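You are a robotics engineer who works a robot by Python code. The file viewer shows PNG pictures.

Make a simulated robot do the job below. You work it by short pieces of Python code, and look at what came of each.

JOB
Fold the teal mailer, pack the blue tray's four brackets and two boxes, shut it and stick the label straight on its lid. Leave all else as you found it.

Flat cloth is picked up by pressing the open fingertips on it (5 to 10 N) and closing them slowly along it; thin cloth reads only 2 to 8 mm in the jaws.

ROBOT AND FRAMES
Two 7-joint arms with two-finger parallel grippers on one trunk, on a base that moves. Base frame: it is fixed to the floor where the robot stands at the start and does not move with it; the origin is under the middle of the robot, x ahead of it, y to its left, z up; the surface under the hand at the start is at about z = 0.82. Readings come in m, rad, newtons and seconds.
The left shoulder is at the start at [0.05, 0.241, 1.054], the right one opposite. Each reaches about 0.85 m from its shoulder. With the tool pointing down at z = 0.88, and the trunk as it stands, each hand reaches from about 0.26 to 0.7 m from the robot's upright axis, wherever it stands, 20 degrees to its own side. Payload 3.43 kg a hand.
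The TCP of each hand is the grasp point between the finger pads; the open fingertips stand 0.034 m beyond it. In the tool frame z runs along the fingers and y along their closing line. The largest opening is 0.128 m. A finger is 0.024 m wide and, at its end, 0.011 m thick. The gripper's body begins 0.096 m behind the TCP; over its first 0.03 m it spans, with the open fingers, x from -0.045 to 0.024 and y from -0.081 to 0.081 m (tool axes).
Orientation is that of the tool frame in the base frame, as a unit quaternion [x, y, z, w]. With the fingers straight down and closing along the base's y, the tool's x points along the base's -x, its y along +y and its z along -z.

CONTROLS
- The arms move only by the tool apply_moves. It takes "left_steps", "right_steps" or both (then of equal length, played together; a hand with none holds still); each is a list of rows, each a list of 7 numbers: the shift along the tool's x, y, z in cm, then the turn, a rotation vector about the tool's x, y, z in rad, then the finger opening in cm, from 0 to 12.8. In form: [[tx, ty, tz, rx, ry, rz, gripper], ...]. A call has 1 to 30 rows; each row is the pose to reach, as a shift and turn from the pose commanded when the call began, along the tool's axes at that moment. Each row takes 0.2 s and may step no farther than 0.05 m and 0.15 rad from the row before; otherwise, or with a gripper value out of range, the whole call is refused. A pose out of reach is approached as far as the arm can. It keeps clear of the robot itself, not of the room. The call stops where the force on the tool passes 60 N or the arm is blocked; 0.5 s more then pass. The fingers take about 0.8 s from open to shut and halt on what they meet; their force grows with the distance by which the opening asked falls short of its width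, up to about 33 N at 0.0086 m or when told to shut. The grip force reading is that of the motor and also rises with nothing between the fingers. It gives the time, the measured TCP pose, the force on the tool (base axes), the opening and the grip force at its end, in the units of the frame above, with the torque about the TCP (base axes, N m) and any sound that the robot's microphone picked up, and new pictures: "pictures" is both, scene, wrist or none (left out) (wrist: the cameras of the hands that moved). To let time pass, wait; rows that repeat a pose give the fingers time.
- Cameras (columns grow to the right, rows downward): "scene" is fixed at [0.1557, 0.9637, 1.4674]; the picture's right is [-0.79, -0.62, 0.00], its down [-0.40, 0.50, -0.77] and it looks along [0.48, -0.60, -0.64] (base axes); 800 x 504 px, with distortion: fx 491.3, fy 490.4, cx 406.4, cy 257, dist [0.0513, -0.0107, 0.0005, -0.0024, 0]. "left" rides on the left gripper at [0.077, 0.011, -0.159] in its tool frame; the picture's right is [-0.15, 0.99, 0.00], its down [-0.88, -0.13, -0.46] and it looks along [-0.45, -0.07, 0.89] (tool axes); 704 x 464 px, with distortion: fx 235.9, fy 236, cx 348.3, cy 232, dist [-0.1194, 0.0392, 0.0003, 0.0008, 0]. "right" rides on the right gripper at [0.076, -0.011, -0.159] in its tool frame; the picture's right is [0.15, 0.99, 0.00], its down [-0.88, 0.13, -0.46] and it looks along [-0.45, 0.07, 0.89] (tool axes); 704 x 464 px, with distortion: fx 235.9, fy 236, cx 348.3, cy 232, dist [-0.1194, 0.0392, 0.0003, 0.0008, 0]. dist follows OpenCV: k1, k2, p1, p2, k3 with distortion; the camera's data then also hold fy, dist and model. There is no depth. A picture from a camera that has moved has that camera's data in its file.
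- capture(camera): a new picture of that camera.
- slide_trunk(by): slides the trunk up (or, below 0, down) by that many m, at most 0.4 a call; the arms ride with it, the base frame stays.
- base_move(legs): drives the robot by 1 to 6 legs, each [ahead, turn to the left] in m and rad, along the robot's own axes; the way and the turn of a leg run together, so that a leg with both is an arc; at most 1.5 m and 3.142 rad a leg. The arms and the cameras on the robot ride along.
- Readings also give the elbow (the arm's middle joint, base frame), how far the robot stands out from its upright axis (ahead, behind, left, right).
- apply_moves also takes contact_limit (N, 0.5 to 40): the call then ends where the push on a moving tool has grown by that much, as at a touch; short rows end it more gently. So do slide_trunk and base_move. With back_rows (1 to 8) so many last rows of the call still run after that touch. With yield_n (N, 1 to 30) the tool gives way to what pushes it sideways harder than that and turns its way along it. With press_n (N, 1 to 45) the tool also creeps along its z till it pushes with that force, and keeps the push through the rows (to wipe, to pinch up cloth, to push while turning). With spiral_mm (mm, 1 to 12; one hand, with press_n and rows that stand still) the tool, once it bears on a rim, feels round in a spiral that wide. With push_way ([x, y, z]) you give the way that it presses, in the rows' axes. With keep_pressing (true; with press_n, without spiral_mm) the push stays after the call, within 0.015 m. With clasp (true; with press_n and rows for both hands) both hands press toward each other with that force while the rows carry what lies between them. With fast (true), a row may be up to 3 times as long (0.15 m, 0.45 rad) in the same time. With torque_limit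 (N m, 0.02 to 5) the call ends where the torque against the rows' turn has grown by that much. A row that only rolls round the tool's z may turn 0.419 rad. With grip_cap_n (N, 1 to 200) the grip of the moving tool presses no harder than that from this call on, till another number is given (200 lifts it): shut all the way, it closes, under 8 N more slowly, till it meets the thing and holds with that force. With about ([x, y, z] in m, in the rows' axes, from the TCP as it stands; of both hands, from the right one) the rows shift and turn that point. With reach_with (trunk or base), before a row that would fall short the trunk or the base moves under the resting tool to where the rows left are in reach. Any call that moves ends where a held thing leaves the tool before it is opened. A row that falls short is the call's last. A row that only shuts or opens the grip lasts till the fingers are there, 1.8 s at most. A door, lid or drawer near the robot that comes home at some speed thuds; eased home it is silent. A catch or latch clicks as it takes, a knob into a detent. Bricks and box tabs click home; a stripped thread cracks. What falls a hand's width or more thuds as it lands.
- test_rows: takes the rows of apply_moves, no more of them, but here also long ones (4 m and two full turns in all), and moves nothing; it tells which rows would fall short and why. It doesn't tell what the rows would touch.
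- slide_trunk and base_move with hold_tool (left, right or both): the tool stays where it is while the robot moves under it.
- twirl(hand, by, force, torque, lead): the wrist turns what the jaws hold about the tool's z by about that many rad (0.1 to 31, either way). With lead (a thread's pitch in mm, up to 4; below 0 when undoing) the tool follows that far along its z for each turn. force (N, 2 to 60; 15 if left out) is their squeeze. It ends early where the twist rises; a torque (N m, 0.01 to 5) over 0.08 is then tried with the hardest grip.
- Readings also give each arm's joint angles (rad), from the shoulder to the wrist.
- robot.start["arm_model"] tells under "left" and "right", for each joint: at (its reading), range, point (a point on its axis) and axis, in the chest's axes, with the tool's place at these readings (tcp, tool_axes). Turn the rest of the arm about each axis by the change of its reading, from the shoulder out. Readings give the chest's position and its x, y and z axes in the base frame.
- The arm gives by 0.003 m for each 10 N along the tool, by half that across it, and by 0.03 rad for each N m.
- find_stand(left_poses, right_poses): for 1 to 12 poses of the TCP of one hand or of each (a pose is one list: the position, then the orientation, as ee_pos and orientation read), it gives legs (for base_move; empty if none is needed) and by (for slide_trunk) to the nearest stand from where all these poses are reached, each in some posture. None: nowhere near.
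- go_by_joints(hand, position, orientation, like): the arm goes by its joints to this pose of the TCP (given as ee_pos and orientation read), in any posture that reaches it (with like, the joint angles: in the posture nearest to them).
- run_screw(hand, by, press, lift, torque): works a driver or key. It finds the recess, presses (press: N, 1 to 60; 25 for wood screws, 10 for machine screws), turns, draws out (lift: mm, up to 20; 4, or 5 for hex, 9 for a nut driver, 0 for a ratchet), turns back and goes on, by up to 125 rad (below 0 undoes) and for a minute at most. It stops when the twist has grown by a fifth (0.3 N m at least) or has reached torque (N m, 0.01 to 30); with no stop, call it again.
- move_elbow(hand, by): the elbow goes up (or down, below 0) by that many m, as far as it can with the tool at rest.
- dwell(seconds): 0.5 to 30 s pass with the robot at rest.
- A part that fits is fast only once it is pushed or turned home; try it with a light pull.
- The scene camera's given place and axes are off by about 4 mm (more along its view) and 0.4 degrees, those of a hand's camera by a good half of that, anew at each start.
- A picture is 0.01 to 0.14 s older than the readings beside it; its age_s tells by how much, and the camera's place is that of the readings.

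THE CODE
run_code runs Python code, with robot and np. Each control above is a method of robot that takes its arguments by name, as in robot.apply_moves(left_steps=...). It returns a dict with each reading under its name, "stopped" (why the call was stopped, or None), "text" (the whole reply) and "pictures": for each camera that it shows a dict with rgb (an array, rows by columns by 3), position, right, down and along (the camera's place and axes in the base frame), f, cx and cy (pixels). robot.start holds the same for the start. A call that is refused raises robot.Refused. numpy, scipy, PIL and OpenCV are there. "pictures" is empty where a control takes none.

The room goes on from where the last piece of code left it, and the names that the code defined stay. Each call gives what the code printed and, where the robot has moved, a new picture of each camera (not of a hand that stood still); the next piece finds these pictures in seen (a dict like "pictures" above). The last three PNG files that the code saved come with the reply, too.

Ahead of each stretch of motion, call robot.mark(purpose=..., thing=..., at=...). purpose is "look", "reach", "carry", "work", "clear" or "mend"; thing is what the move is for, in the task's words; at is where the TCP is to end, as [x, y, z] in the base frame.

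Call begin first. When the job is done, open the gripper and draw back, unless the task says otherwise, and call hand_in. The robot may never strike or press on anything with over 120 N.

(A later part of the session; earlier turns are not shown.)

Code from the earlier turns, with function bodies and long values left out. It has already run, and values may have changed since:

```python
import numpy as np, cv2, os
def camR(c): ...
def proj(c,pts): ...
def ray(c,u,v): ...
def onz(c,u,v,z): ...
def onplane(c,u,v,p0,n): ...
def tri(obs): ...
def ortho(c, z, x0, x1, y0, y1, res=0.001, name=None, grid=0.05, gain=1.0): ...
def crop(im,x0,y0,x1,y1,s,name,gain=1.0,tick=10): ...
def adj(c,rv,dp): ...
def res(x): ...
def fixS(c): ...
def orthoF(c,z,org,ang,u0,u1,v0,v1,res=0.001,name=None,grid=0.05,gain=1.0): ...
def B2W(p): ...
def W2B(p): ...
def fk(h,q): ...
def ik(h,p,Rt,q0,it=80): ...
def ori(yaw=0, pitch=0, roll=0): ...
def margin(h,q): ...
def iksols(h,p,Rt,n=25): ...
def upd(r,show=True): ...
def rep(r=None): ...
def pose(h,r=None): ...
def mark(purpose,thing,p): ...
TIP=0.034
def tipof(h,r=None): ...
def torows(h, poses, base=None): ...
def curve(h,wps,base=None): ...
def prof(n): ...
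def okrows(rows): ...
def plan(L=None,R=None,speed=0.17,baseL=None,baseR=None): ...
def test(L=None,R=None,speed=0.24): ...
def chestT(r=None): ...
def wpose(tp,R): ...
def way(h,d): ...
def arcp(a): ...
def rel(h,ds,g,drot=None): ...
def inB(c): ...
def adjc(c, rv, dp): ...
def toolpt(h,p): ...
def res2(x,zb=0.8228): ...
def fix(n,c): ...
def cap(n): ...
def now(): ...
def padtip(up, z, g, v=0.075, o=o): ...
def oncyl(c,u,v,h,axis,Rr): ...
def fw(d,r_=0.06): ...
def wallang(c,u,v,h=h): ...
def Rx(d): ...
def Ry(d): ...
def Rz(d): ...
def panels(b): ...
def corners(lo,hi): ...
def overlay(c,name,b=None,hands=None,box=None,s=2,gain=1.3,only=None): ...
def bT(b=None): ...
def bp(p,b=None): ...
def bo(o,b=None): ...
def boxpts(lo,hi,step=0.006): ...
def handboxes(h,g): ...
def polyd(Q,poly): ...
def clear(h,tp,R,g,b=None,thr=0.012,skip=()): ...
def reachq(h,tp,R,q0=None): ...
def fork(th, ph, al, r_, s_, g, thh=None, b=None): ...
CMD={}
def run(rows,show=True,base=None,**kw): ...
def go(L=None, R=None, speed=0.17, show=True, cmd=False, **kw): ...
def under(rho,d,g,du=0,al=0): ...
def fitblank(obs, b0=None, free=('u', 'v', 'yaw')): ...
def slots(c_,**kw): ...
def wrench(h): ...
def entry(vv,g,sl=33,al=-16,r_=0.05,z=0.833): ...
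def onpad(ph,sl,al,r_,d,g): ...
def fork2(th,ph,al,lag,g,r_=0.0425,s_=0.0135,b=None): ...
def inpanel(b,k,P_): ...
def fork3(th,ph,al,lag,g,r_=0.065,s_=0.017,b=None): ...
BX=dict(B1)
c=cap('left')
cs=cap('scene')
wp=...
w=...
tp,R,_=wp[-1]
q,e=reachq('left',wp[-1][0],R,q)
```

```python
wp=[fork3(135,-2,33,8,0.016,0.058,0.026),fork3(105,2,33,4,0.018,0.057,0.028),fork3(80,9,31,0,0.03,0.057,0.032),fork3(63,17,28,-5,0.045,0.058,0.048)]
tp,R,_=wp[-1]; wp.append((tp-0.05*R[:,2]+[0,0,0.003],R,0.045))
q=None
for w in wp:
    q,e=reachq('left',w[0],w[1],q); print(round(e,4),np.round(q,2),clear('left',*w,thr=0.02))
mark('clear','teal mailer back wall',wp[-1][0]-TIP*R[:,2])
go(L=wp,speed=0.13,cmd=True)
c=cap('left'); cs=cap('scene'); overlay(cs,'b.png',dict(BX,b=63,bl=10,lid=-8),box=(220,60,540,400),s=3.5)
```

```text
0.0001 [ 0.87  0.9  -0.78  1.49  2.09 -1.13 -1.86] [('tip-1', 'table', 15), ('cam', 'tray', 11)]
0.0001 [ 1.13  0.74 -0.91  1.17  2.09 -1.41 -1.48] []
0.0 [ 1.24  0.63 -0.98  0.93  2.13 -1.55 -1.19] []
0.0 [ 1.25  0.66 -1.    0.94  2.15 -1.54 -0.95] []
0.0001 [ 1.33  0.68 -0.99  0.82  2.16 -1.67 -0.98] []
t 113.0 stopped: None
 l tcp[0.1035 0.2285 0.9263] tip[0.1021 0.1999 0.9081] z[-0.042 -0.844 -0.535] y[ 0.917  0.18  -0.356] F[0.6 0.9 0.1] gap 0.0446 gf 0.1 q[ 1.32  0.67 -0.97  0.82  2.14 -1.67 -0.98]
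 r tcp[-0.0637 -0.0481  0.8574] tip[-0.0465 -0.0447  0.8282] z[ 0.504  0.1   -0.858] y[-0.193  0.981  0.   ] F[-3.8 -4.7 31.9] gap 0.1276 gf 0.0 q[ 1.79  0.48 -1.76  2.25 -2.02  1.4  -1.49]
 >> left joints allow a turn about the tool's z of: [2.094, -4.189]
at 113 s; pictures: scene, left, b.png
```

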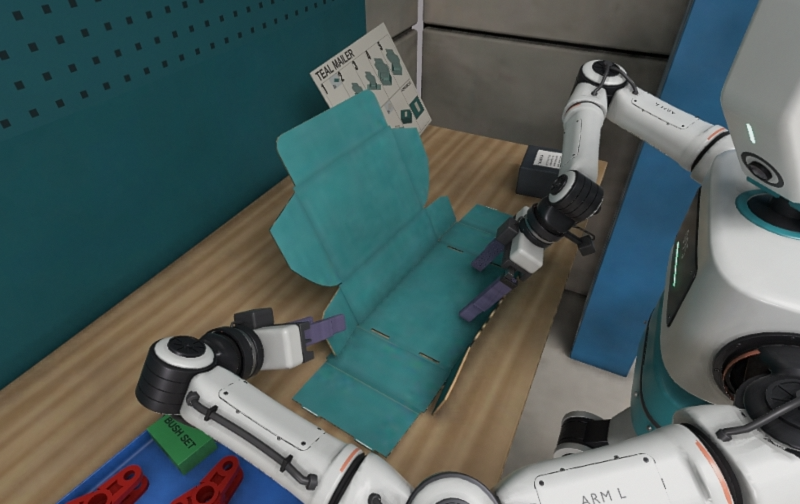

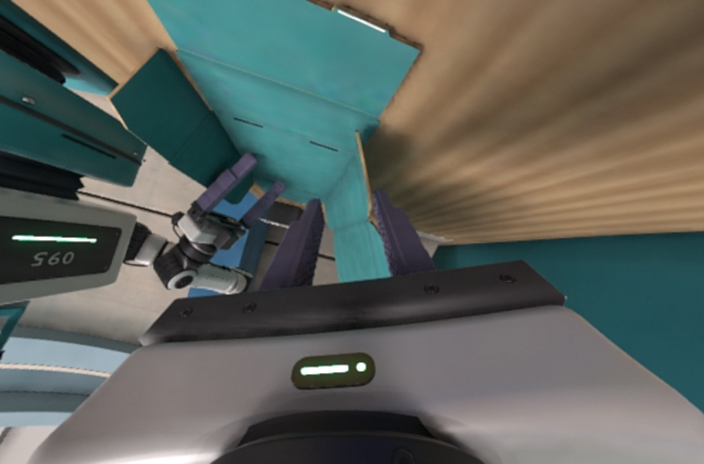

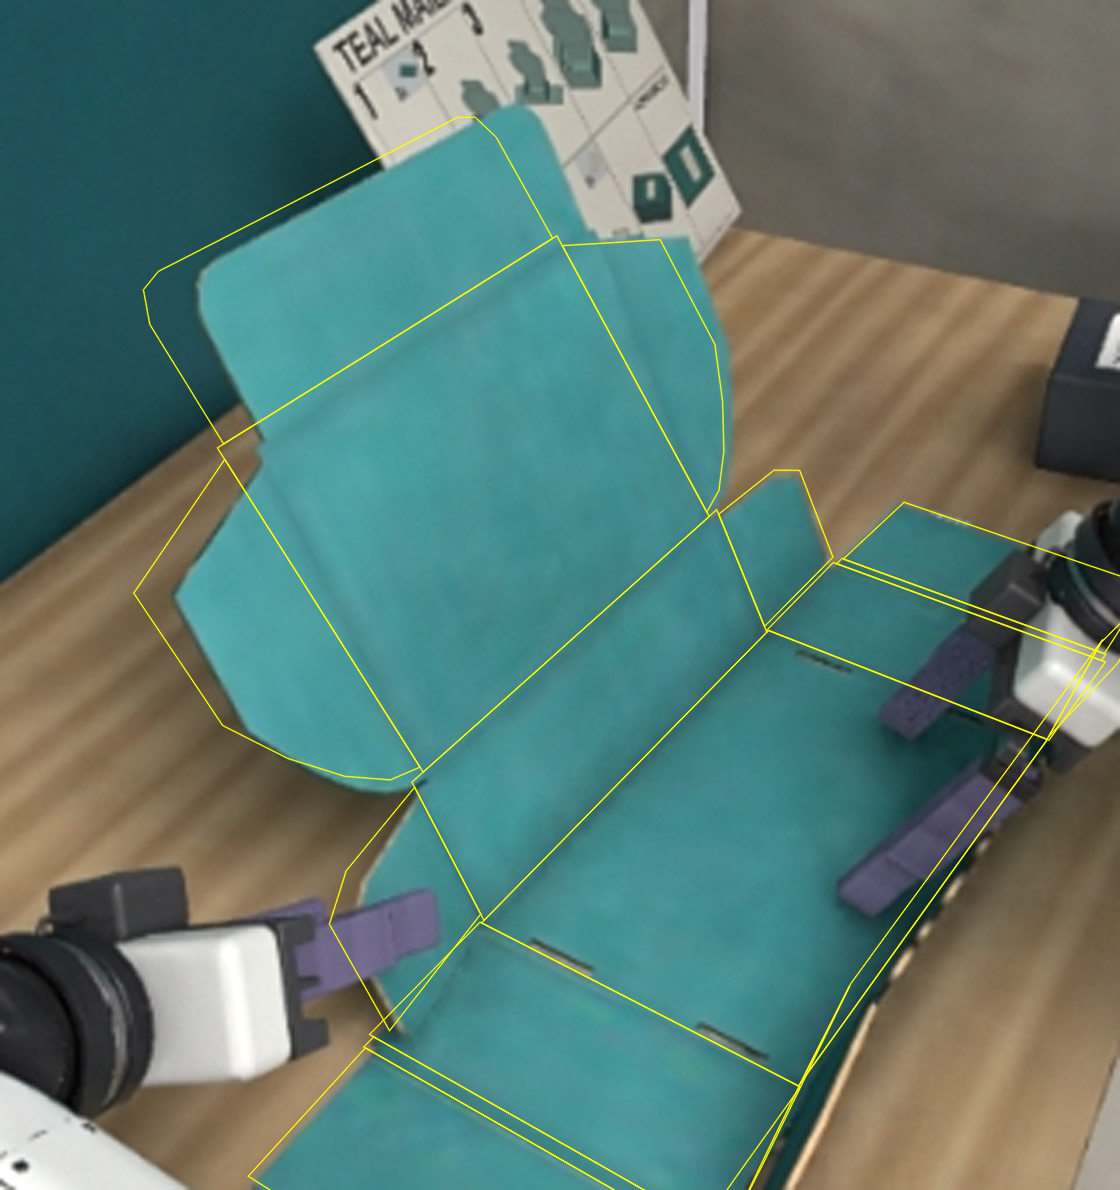

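```python
obs=slots(cs,BLb=(371.5,328.7),BLf=(389,336.3),FLb=(419,352.8),FLf=(439,361.8),BRb=(447.3,246),BRf=(463,251.3))
BX=fitblank(obs)
obs=[(cs,'lid',(0.178,0.132),(294,190)),(cs,'wl',(0.076,-0.147),(269.5,230.3)),(cs,'wr',(0.076,0.147),(416.5,128)),(cs,'lid',(0,0.132),(341,282.5))]
BX=fitblank(obs,dict(BX,b=66,lid=-5,bl=12),free=('b','lid'))
def zy(z,y):
    z=np.array(z,float); z/=np.linalg.norm(z); y=np.array(y,float); y-=z*(y@z); y/=np.linalg.norm(y)
    return np.array([np.cross(y,z),y,z]).T
def earpush(k,ph,R,s_=0.062,r_=0.028,b=None,off=0):
    b=dict(b or BX); b[k]=ph; Rp,t,poly=panels(b)[k]
    sg=np.sign(poly[2][1]); P_=t+Rp@[s_,sg*r_,-0.003]; mo=-Rp[:,2]
    hh=0.012*abs(mo@R[:,0])+0.011*abs(mo@R[:,1])
    return (P_+mo*(hh+off),R,0.0)
oL=bo(zy([0.12,-0.76,-0.64],[1,0,0]))
q=None
for k,phs in(('bl',(-8,25,60,95,120,140)),('fl',(-22,20,60,95,120,140))):
    for ph in phs:
        w=earpush(k,ph,oL); q,e=reachq('left',w[0],w[1],q)
        b=dict(BX); b[k]=max(ph,0)
        if k=='fl': b['bl']=70
        print(k,ph,np.round(w[0],3),round(e,4),np.round(q,2),clear('left',*w,b,skip=(k,)))
```

```text
{'u': np.float64(-0.008), 'v': np.float64(-0.0152), 'yaw': np.float64(-6.447)} res [ 0.1 -0.2 -0.   0.8  0.2 -0.6 -0.3  0.1  0.2 -0.4 -0.1  0.2]
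{'b': np.float64(61.5822), 'lid': np.float64(4.5105)} res [ 0.4 -3.  -1.6 -0.9  0.  -2.7 -0.6 -0.5]
bl -8 [0.138 0.169 0.836] 0.0 [ 1.27  0.57 -1.    0.79  1.97 -1.51 -1.49] [('tip+1', 'table', 7), ('tip-1', 'table', 6), ('cam', 'tray', 12)]
bl 25 [0.11  0.177 0.852] 0.0001 [ 1.23  0.69 -0.98  1.02  2.   -1.49 -1.38] []
bl 60 [0.077 0.163 0.869] 0.0 [ 1.19  0.79 -0.96  1.26  2.01 -1.43 -1.25] []
bl 95 [0.057 0.124 0.877] 0.0 [ 1.18  0.8  -0.97  1.43  1.99 -1.35 -1.11] []
bl 120 [0.057 0.098 0.876] 0.0 [ 1.19  0.76 -0.99  1.45  1.96 -1.31 -1.07] []
bl 140 [0.064 0.077 0.871] 0.0 [ 1.19  0.71 -1.01  1.42  1.94 -1.29 -1.05] []
fl -22 [-0.118  0.191  0.842] 0.0 [ 0.78  1.45 -0.88  2.08  2.24 -1.07 -1.26] []
fl 20 [-0.076  0.199  0.851] 0.0 [ 0.85  1.32 -0.85  1.91  2.19 -1.19 -1.23] []
fl 60 [-0.039  0.174  0.861] 0.0001 [ 0.94  1.15 -0.86  1.81  2.1  -1.26 -1.13] []
fl 95 [-0.027  0.135  0.864] 0.0 [ 0.99  1.04 -0.89  1.81  2.02 -1.23 -1.03] []
fl 120 [-0.031  0.111  0.864] 0.0 [ 1.01  1.   -0.91  1.85  1.97 -1.2  -0.96] []
fl 140 [-0.043  0.092  0.862] 0.0 [ 1.    0.99 -0.93  1.91  1.93 -1.16 -0.89] []
at 113 s; pictures: none, as the robot has not moved
```

```python
BX.update(b=64,lid=1,bl=12)
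def chk(h,wps,b=None,skip=(),thr=0.004,n=14,base=None):
    s,f=curve(h,wps,base); q=None; worst=0
    for a in np.linspace(0,1,n+1)[1:]:
        w=f(a); q,e=reachq(h,w[0],w[1],q); cl=clear(h,*w,b,thr,skip)
        if cl or e>1e-3: print(round(a,2),np.round(w[0],3),'ik',round(e,4),cl)
R_=pose('left')[1]
pre=[([0.122,0.228,0.908],bo(zy([0.1,-0.8,-0.58],[1,0.1,-0.2])),0.02),([0.148,0.212,0.885],oL,0.0),earpush('bl',-5,oL,r_=0.04)]
chk('left',pre,BX)
wp=pre+[earpush('bl',ph,oL,r_=r_) for ph,r_ in((25,0.033),(60,0.028),(95,0.026),(120,0.026),(142,0.026))]
mark('work','teal mailer back left ear',wp[-1][0]-TIP*oL[:,2])
go(L=wp,speed=0.11)
c=cap('left'); cs=cap('scene'); overlay(cs,'b.png',dict(BX,bl=135),box=(280,220,480,400),s=5)
```

```text
1.0 [0.141 0.17  0.85 ] ik 0.0 [('fin-1', 'bl', 0)]
t 117.0 stopped: None
 l tcp[0.0602 0.1033 0.8901] tip[0.0612 0.0771 0.8685] z[ 0.029 -0.771 -0.636] y[ 0.997 -0.024  0.074] F[0.3 0.  1.3] gap 0.0002 gf 23.2 q[ 1.2   0.71 -1.03  1.43  1.95 -1.27 -1.05]
 r tcp[-0.0636 -0.0481  0.8574] tip[-0.0464 -0.0447  0.8282] z[ 0.504  0.1   -0.858] y[-0.193  0.981  0.   ] F[-3.4 -5.5 30.7] gap 0.1276 gf 0.1 q[ 1.79  0.48 -1.76  2.25 -2.02  1.4  -1.49]
 >> left joints allow a turn about the tool's z of: [1.92, -4.538]
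at 117 s; pictures: scene, left, b.png
```

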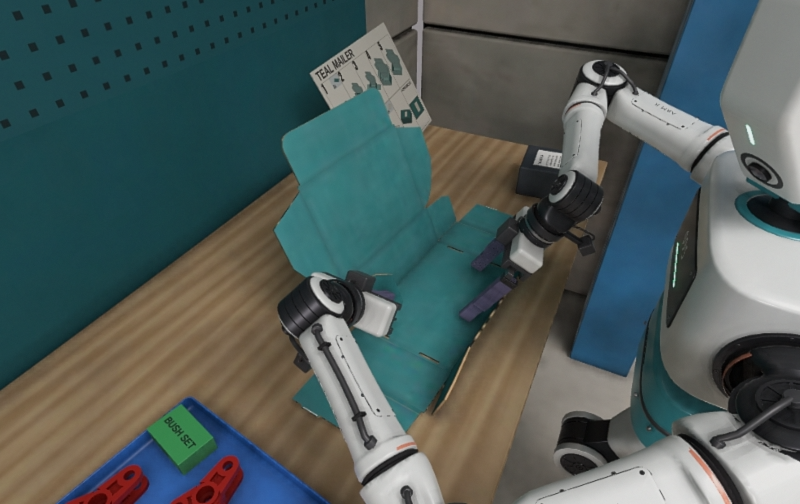

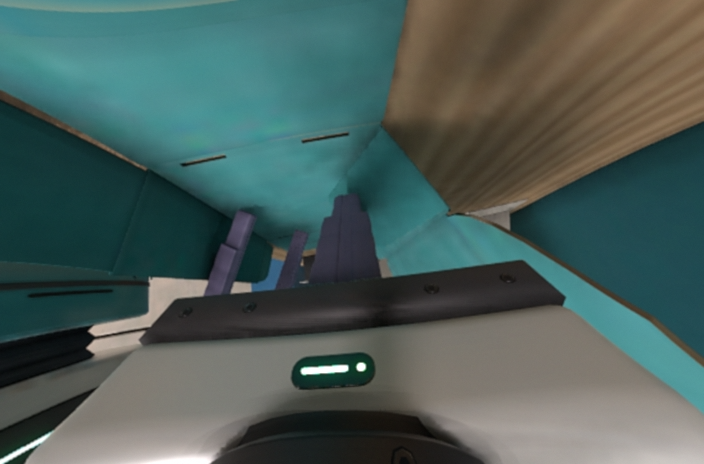

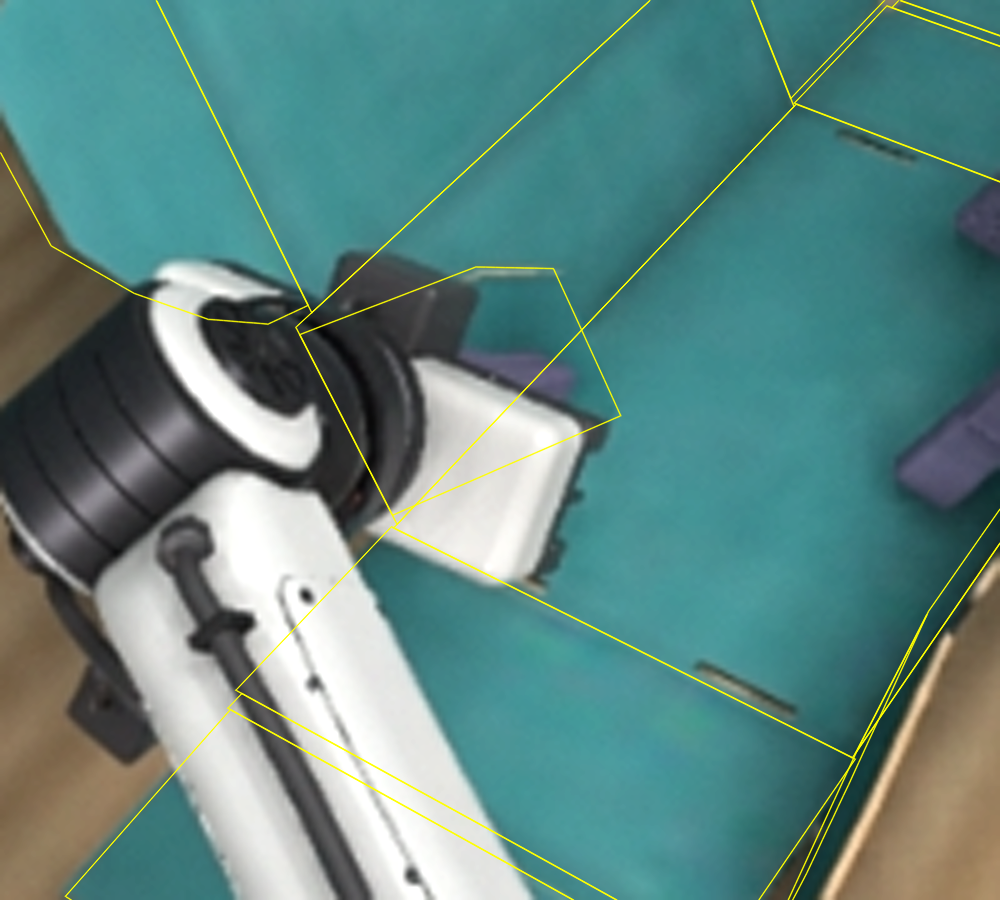

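```python
BX.update(bl=68,f=72)
pre=[earpush('bl',105,oL,r_=0.026,off=0.004),(bp([0.005,0.175,0.872]),oL,0.0),(bp([-0.06,0.25,0.868]),oL,0.0),(bp([-0.128,0.245,0.862]),oL,0.0),earpush('fl',-22,oL,r_=0.036,off=0.003)]
chk('left',pre,BX,skip=('bl',),n=24)
mark('reach','teal mailer front left ear',pre[-1][0]-TIP*oL[:,2])
go(L=pre,speed=0.16)
c=cap('left'); cs=cap('scene'); overlay(cs,'b.png',BX,box=(260,160,520,460),s=4); overlay(c,'a.png',BX)
```

```text
0.96 [-0.123  0.209  0.85 ] ik 0.0 [('fin+1', 'fl', 2)]
1.0 [-0.124  0.191  0.845] ik 0.0 [('fin+1', 'fl', 2)]
t 120.4 stopped: None
 l tcp[-0.1248  0.216   0.8678] tip[-0.1236  0.1898  0.8461] z[ 0.036 -0.77  -0.637] y[ 0.997 -0.019  0.078] F[0.4 0.  0. ] gap 0.0002 gf 23.4 q[ 0.8   1.48 -0.89  2.1   2.26 -1.06 -1.26]
 r tcp[-0.0635 -0.048   0.8574] tip[-0.0464 -0.0446  0.8282] z[ 0.504  0.1   -0.858] y[-0.193  0.981  0.   ] F[-4.5 -4.2 31.2] gap 0.1276 gf 0.0 q[ 1.8   0.49 -1.76  2.25 -2.01  1.4  -1.5 ]
 >> left joints allow a turn about the tool's z of: [1.745, -4.189]
at 120 s; pictures: scene, left, b.png, a.png
```

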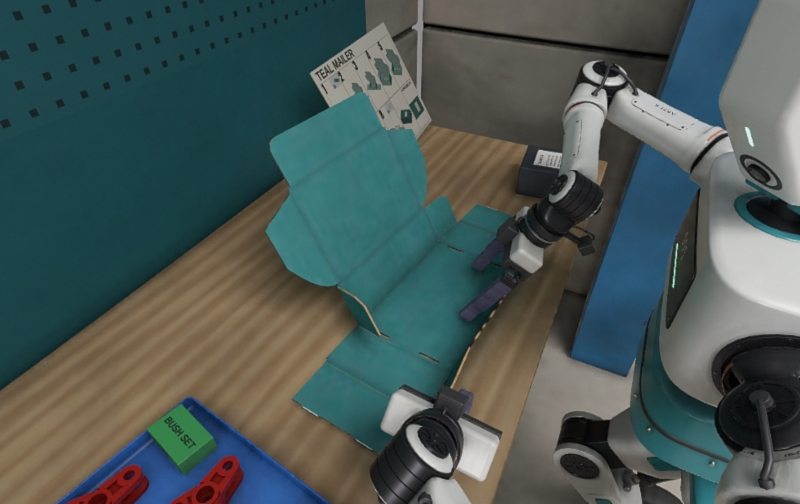

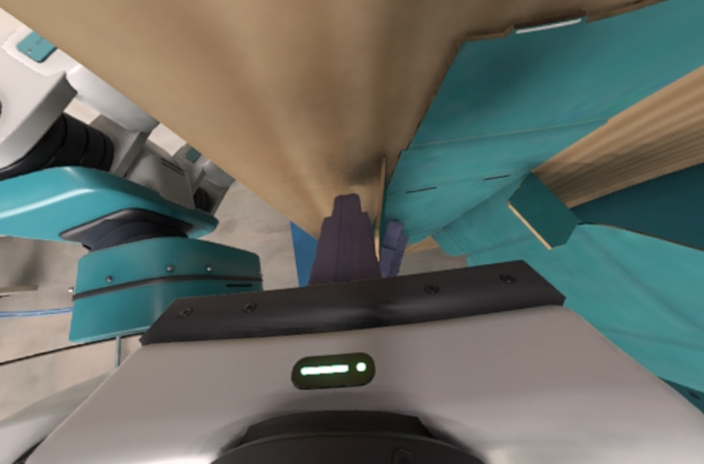

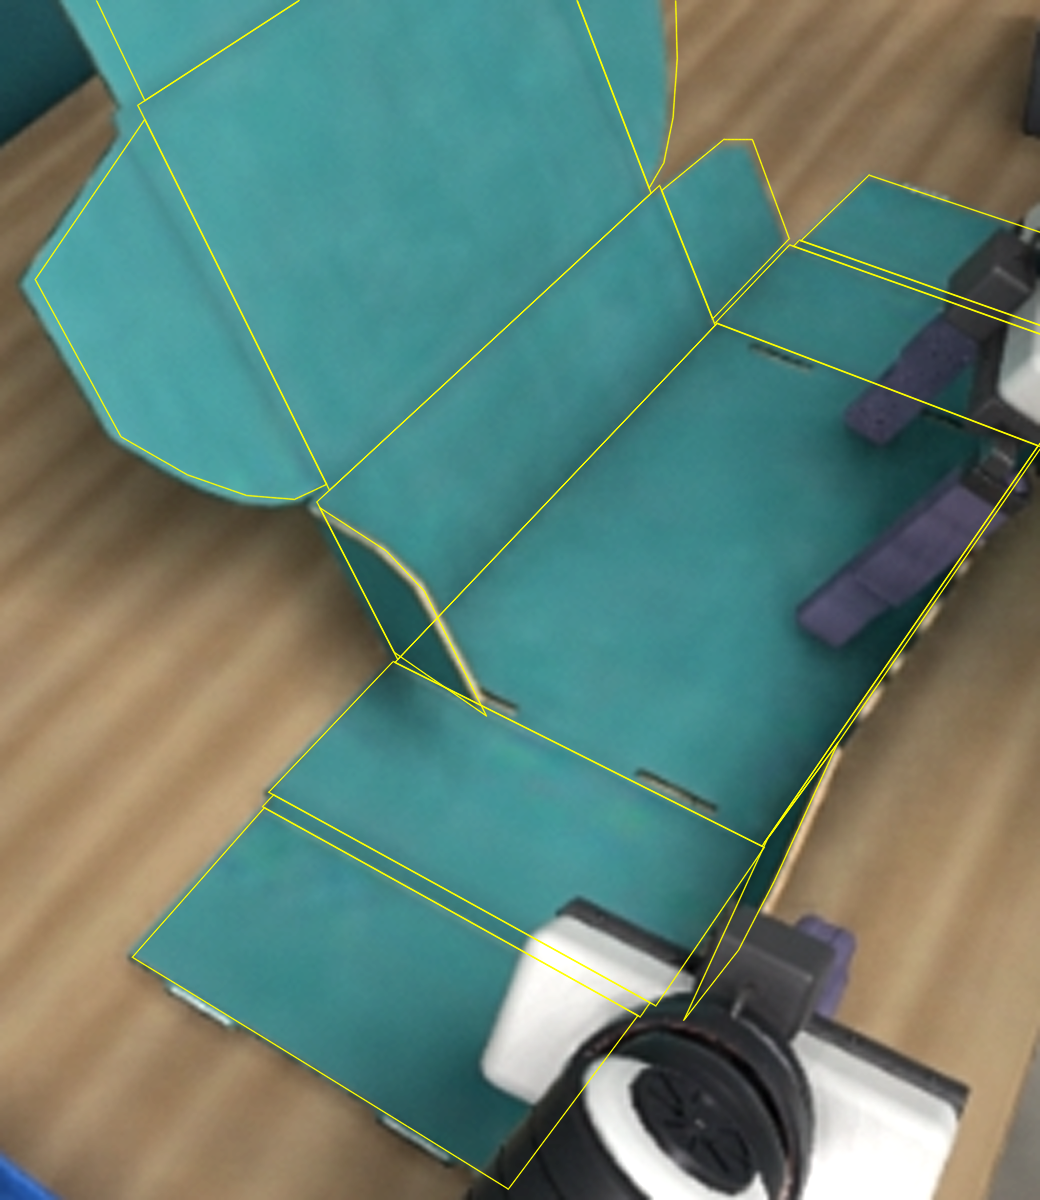

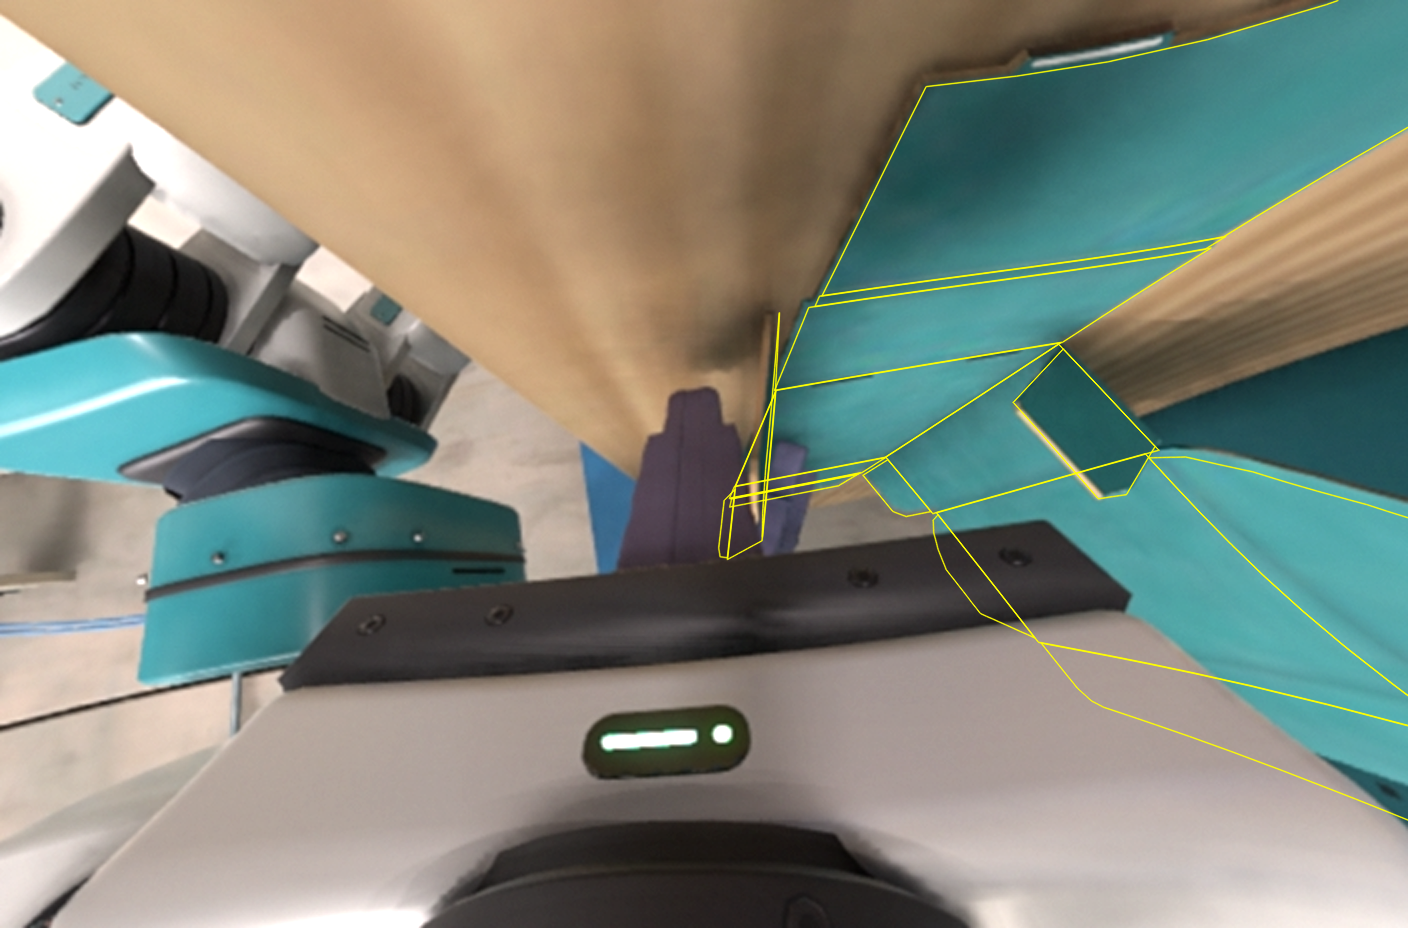

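```python
BX.update(b=63,lid=-1)
wp=[earpush('fl',ph,oL,r_=r_) for ph,r_ in((20,0.03),(60,0.027),(95,0.026),(120,0.026),(143,0.026))]
mark('work','teal mailer front left ear',wp[-1][0]-TIP*oL[:,2])
go(L=wp,speed=0.11)
c=cap('left'); cs=cap('scene'); overlay(c,'a.png',dict(BX,fl=135),box=(150,60,600,320),s=3)
```

```text
t 123.0 stopped: None
 l tcp[-0.0498  0.1162  0.8839] tip[-0.0486  0.0902  0.862 ] z[ 0.035 -0.765 -0.643] y[ 0.997 -0.019  0.078] F[0.  0.2 1.1] gap 0.0002 gf 23.2 q[ 1.05  1.02 -0.99  1.94  1.95 -1.12 -0.88]
 r tcp[-0.0635 -0.048   0.8574] tip[-0.0464 -0.0446  0.8282] z[ 0.504  0.1   -0.858] y[-0.193  0.981  0.   ] F[-5.1 -4.8 31.5] gap 0.1276 gf 0.1 q[ 1.8   0.49 -1.76  2.25 -2.01  1.4  -1.49]
 >> left joints allow a turn about the tool's z of: [2.094, -4.014]
at 123 s; pictures: scene, left, a.png
```

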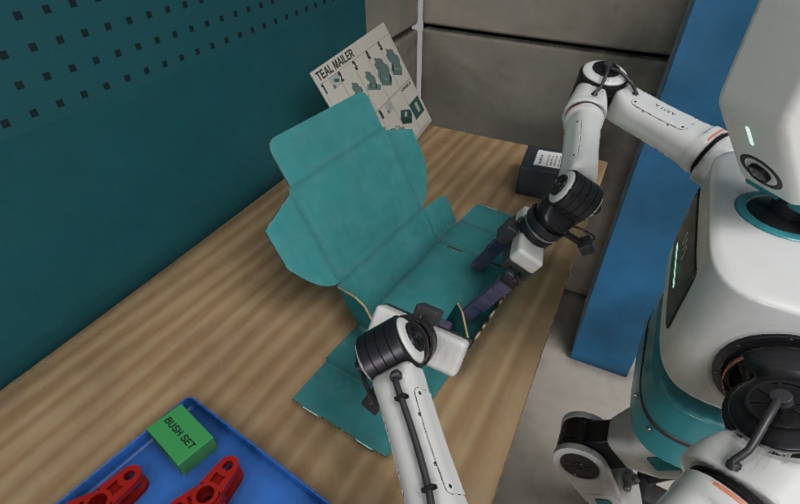

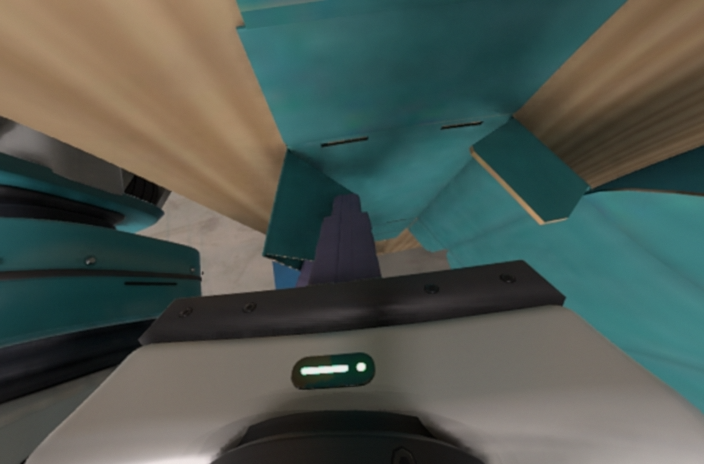

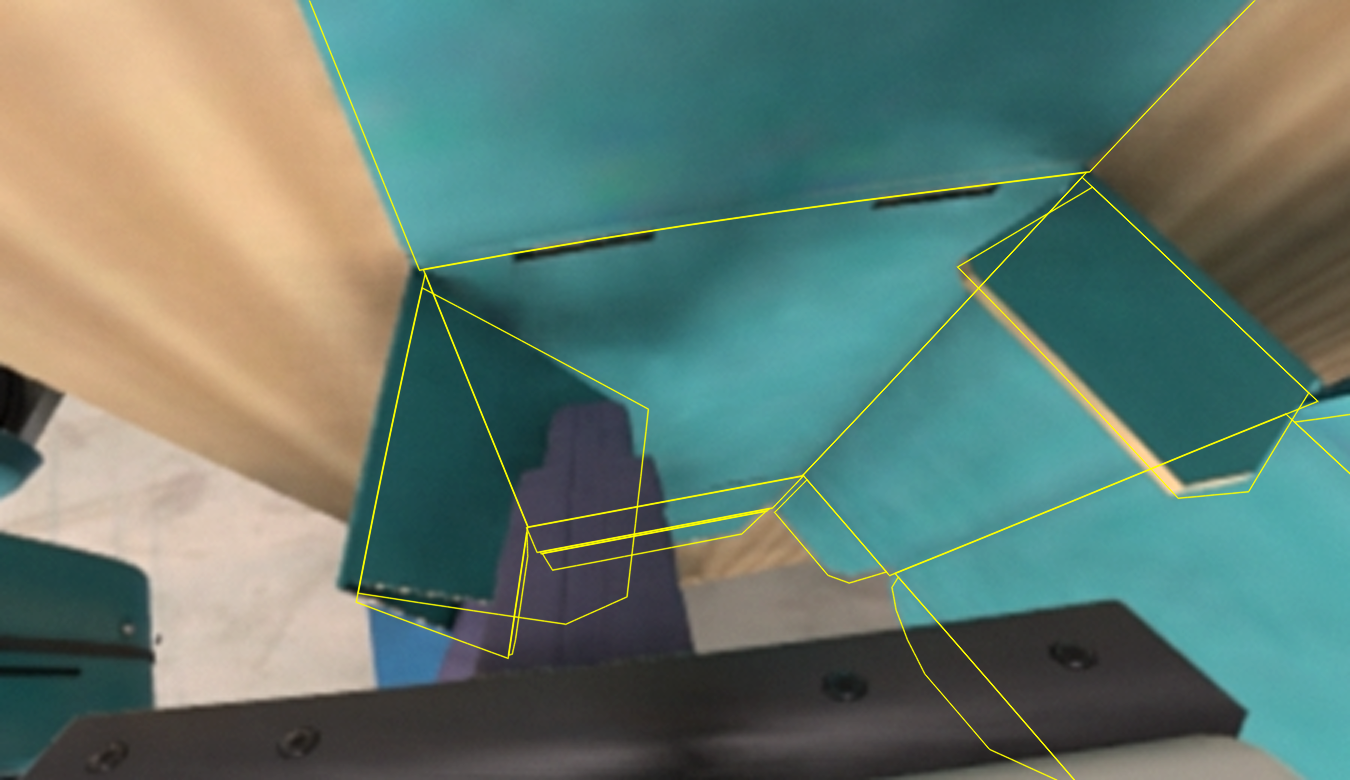

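```python
BX.update(fl=68)
gS=0.10; rl=2.3
oS=bo(ori(0,0,-rl)); zcS=0.820+(gS/2+0.011)*np.sin(np.radians(rl))
pS=bp([0.002,0.3140+0.003-gS/2,zcS])
w1=[earpush('fl',110,oL,r_=0.03,off=0.004),(bp([0.002,0.165,0.885]),oL,0.0),(bp([0.002,0.215,0.895]),oL,0.0)]
chk('left',w1,BX,skip=('fl',))
tr=tipof('right')
mark('reach','teal mailer left side wall',pS+[0,0,TIP])
go(L=w1,R=[(tr+[0.004,-0.003,0.028],pose('right')[1],0.128)],speed=0.14)
oH=bo(ori(0,12,0))
w2=[(bp([0.002,0.245,0.875]),bo(ori(-40,0,-22)),0.05),(pS+[0,0,0.025],bo(ori(-4,0,-rl-2)),gS),(pS+[0,0,0.006],oS,gS)]
w3=[(bp([-0.015,-0.045,0.84]),bo(ori(7,20,0)),0.125),(bp([0.0,-0.055,0.831]),oH,0.12)]
chk('left',w2,BX,thr=0.003); chk('right',w3,BX,thr=0.003)
go(L=w2,R=w3,speed=0.2)
mark('work','teal mailer',pose('right')[0])
upd(robot.apply_moves(right_steps=[[0,0,0,0,0,0,12.0]]*3,press_n=28,push_way=way('right',[0,0,-1]),keep_pressing=True)); CMD['right']=None
c=cap('left'); cs=cap('scene'); cr=cap('right'); overlay(c,'a.png',BX); overlay(cr,'b.png',BX)
```

```text
t 125.5 stopped: None
 l tcp[0.0161 0.2235 0.9163] tip[0.0172 0.1972 0.8947] z[ 0.033 -0.772 -0.634] y[ 0.997 -0.022  0.078] F[-0.7 -0.4 -0.5] gap 0.0002 gf 23.4 q[ 1.14  1.02 -0.91  1.53  2.11 -1.42 -1.18]
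 r tcp[-0.0597 -0.0519  0.87  ] tip[-0.0432 -0.0486  0.8405] z[ 0.486  0.097 -0.868] y[-0.196  0.981 -0.   ] F[-0.2  0.9  0.3] gap 0.1279 gf 0.0 q[ 1.82  0.5  -1.72  2.23 -1.94  1.4  -1.55]
 >> left joints allow a turn about the tool's z of: [1.92, -4.363] | right joints allow a turn about the tool's z of: [4.887, -1.571]
t 129.2 stopped: None
 l tcp[0.0255 0.252  0.8603] tip[0.0252 0.2508 0.8263] z[-0.008 -0.035 -0.999] y[ 0.109  0.993 -0.036] F[ 1.  -0.5 -0.3] gap 0.0999 gf 0.0 q[ 1.49  0.79 -1.33  1.57  1.55 -1.74  0.66]
 r tcp[-0.0212 -0.0679  0.8645] tip[-0.0139 -0.0688  0.8313] z[ 0.213 -0.026 -0.977] y[ 0.117  0.993 -0.001] F[0.3 0.3 0. ] gap 0.121 gf 0.1 q[ 1.77  0.44 -1.68  1.84 -1.62  1.49 -1.62]
 >> left joints allow a turn about the tool's z of: [3.665, -2.269] | right joints allow a turn about the tool's z of: [4.538, -1.222]
t 130.1 stopped: None
 l tcp[0.0252 0.2519 0.8621] tip[0.0251 0.2506 0.8281] z[-0.004 -0.036 -0.999] y[ 0.111  0.993 -0.036] F[ 0.2 -0.   0.1] gap 0.0999 gf 0.1 q[ 1.49  0.79 -1.33  1.58  1.55 -1.74  0.66]
 r tcp[-0.0207 -0.068   0.8588] tip[-0.0131 -0.0689  0.8257] z[ 0.223 -0.026 -0.974] y[0.117 0.993 0.   ] F[-1.4 -3.1 23. ] gap 0.1207 gf 0.0 q[ 1.76  0.44 -1.69  1.85 -1.64  1.48 -1.61]
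 >> right joints allow a turn about the tool's z of: [4.712, -1.396]
at 130 s; pictures: scene, right, left, a.png, b.png
```

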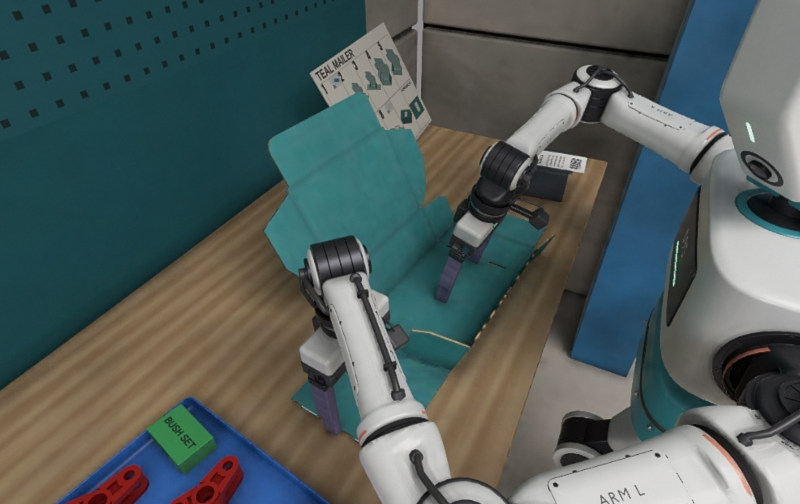

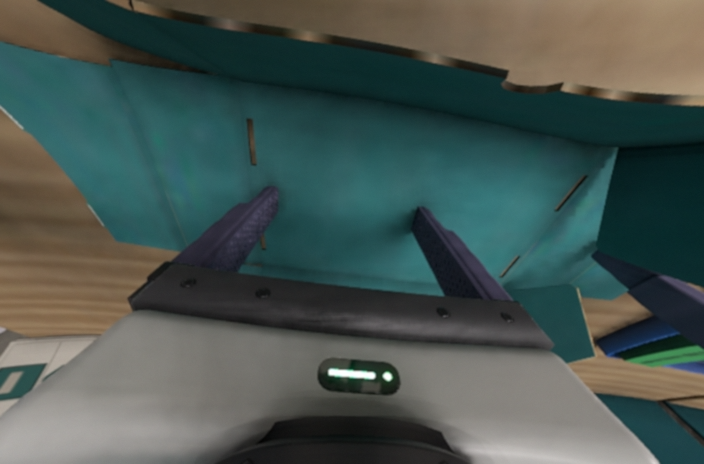

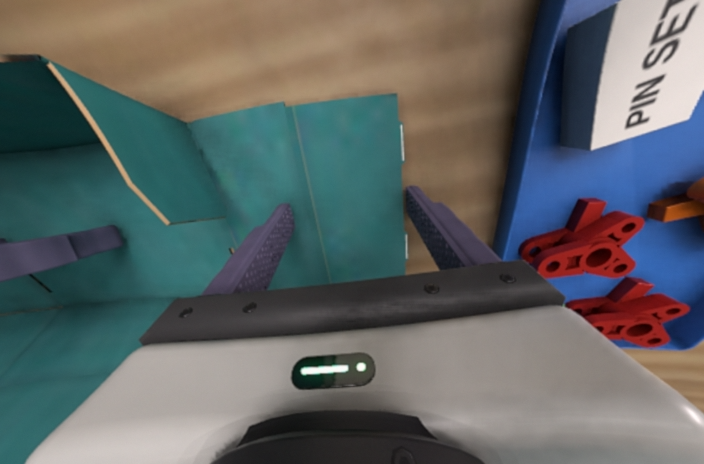

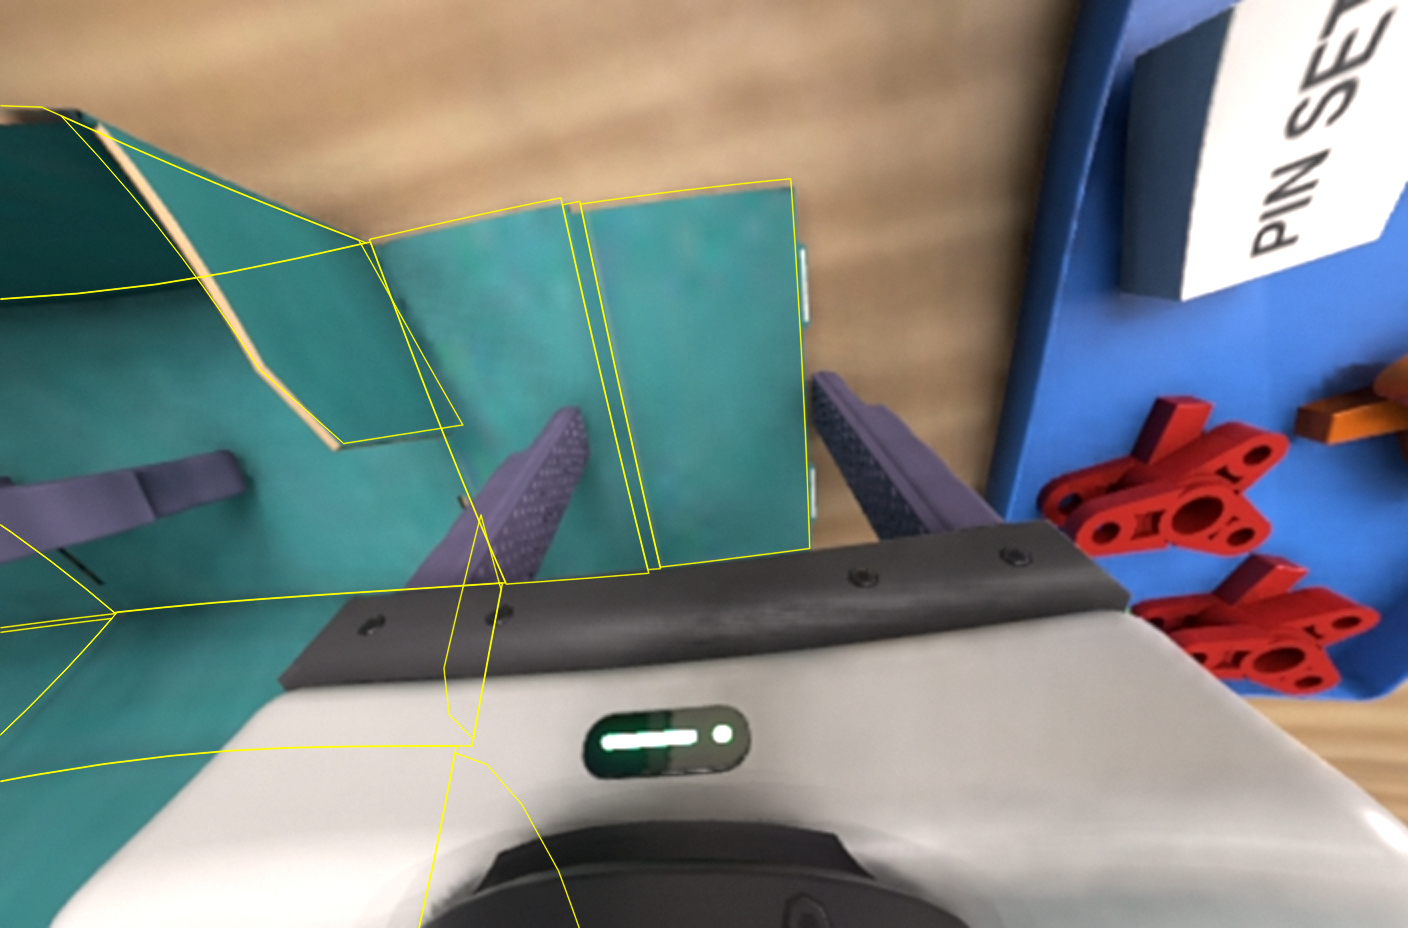

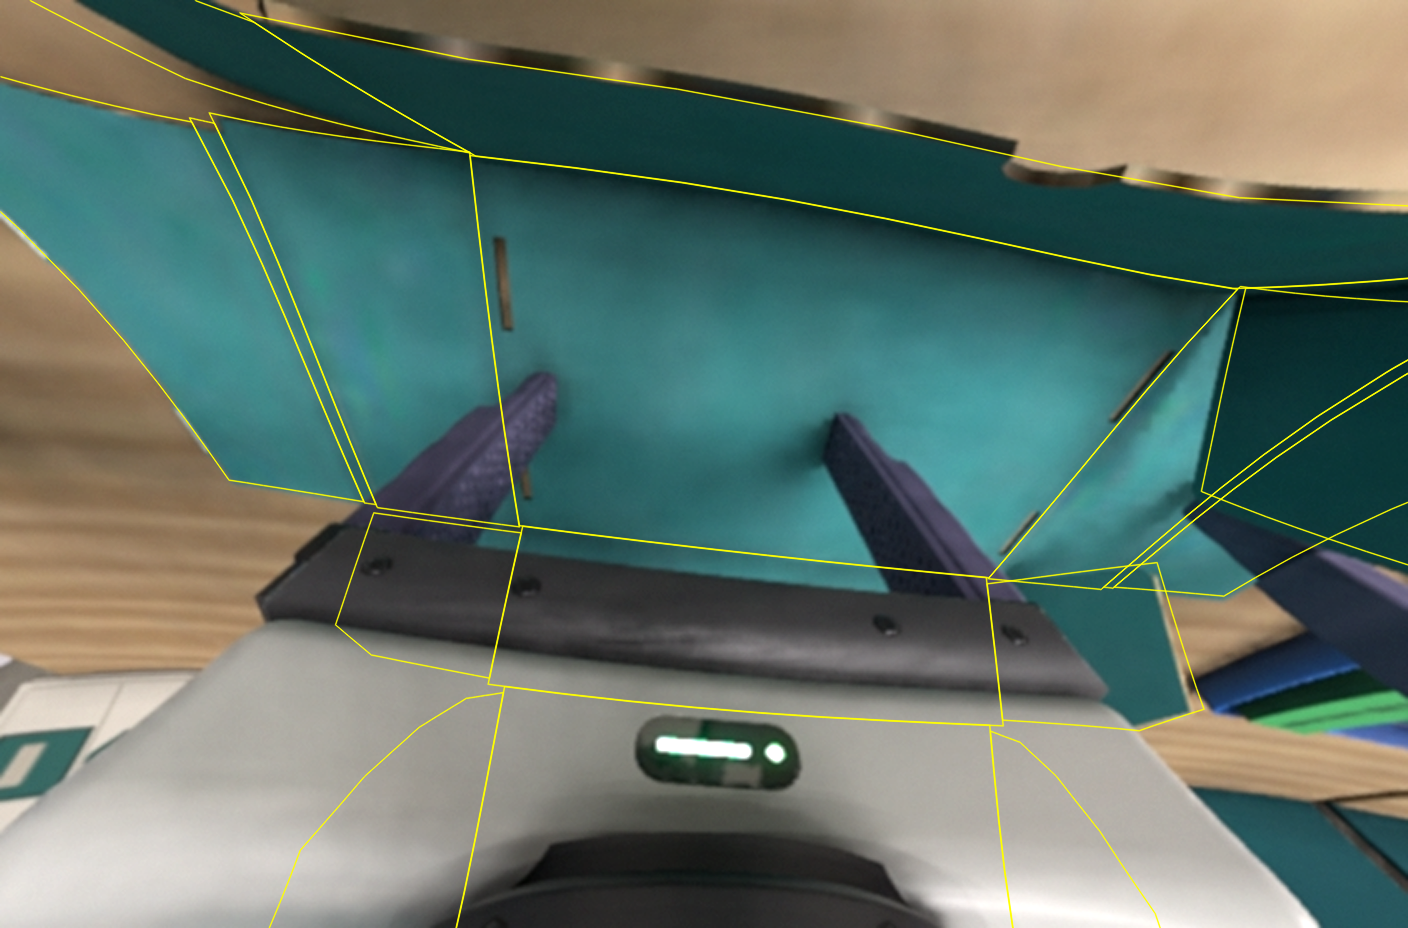

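```python
L3=c
def socket(h,s,pS,oS,g,push=0.0075):
    go(**{h[0].upper():[(pS+[0,0,-0.005],oS,g)]},speed=0.018,contact_limit=2.5)
    d=Rz(BX['yaw'])@[0,-s,0]
    run({h:rel(h,[d*push*0.5,d*push,d*push],g)})
    return abs(wrench(h)[0]@d)
def sidearc(s,degs):
    out=[]
    for a in np.radians(degs):
        dv=0.007*(1-np.cos(a/2))+0.0805*(1-np.cos(a))-0.002*np.sin(a); dz=0.007*np.sin(a/2)+0.0805*np.sin(a)+0.002*(1-np.cos(a))
        out.append(Rz(BX['yaw'])@[0,-s*dv,dz])
    return out
f_=socket('left',1,pS,oS,gS); print('push',f_)
if 3.5<f_<10:
    ds=sidearc(1,[1.5,5,10,17,24,31,37,43,47])
    mark('work','teal mailer left side wall',pose('left')[0]+ds[-1])
    run({'left':rel('left',ds,gS)})
c=cap('left'); cs=cap('scene'); overlay(c,'a.png',dict(BX,tl=47),box=(150,20,500,300),s=4)
```

```text
t 131.4 stopped: stopped in row 3 (left hand): the force on the tool changed by as much as was asked; the commanded pose now lies on the row's line, as far along as the tool got
 l tcp[0.0234 0.2522 0.8567] tip[0.0232 0.251  0.8227] z[-0.004 -0.034 -0.999] y[ 0.111  0.993 -0.034] F[-0.3  0.5  0.9] gap 0.1 gf 0.8 q[ 1.48  0.8  -1.33  1.58  1.54 -1.72  0.66]
 r tcp[-0.0207 -0.068   0.8588] tip[-0.0131 -0.0689  0.8257] z[ 0.223 -0.026 -0.974] y[0.117 0.993 0.   ] F[-1.3 -2.7 27.5] gap 0.1207 gf 0.1 q[ 1.76  0.44 -1.69  1.85 -1.64  1.48 -1.61]
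 >> left joints allow a turn about the tool's z of: [3.665, -2.269] | stopped in row 3 (left hand): the force on the tool changed by as much as was asked; the commanded pose now lies on the row's line, as far along as the tool got
t 132.0 stopped: None
 l tcp[0.0231 0.2489 0.8553] tip[0.023  0.2481 0.8213] z[-0.004 -0.026 -1.   ] y[ 0.107  0.994 -0.026] F[1.5 9.6 1. ] gap 0.1011 gf 3.4 q[ 1.48  0.78 -1.34  1.59  1.53 -1.73  0.68]
 r tcp[-0.0207 -0.068   0.8588] tip[-0.0131 -0.0689  0.8257] z[ 0.223 -0.026 -0.974] y[0.115 0.993 0.   ] F[-1.8 -4.3 26.9] gap 0.1207 gf 0.0 q[ 1.76  0.44 -1.69  1.85 -1.64  1.48 -1.62]
 >> left joints allow a turn about the tool's z of: [3.665, -2.269]
push 9.708553233641663
t 134.1 stopped: None
 l tcp[0.02   0.2242 0.9182] tip[0.0199 0.2234 0.8842] z[-0.002 -0.024 -1.   ] y[ 0.111  0.993 -0.024] F[0.3 5.2 1.8] gap 0.1006 gf 2.1 q[ 1.62  0.71 -1.32  1.56  1.62 -1.84  0.74]
 r tcp[-0.0207 -0.068   0.8588] tip[-0.0131 -0.0689  0.8257] z[ 0.223 -0.026 -0.974] y[0.115 0.993 0.   ] F[-1.4 -3.8 26.7] gap 0.1207 gf 0.0 q[ 1.76  0.44 -1.68  1.85 -1.64  1.48 -1.62]
 >> left joints allow a turn about the tool's z of: [3.665, -2.269]
at 134 s; pictures: scene, left, a.png
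```

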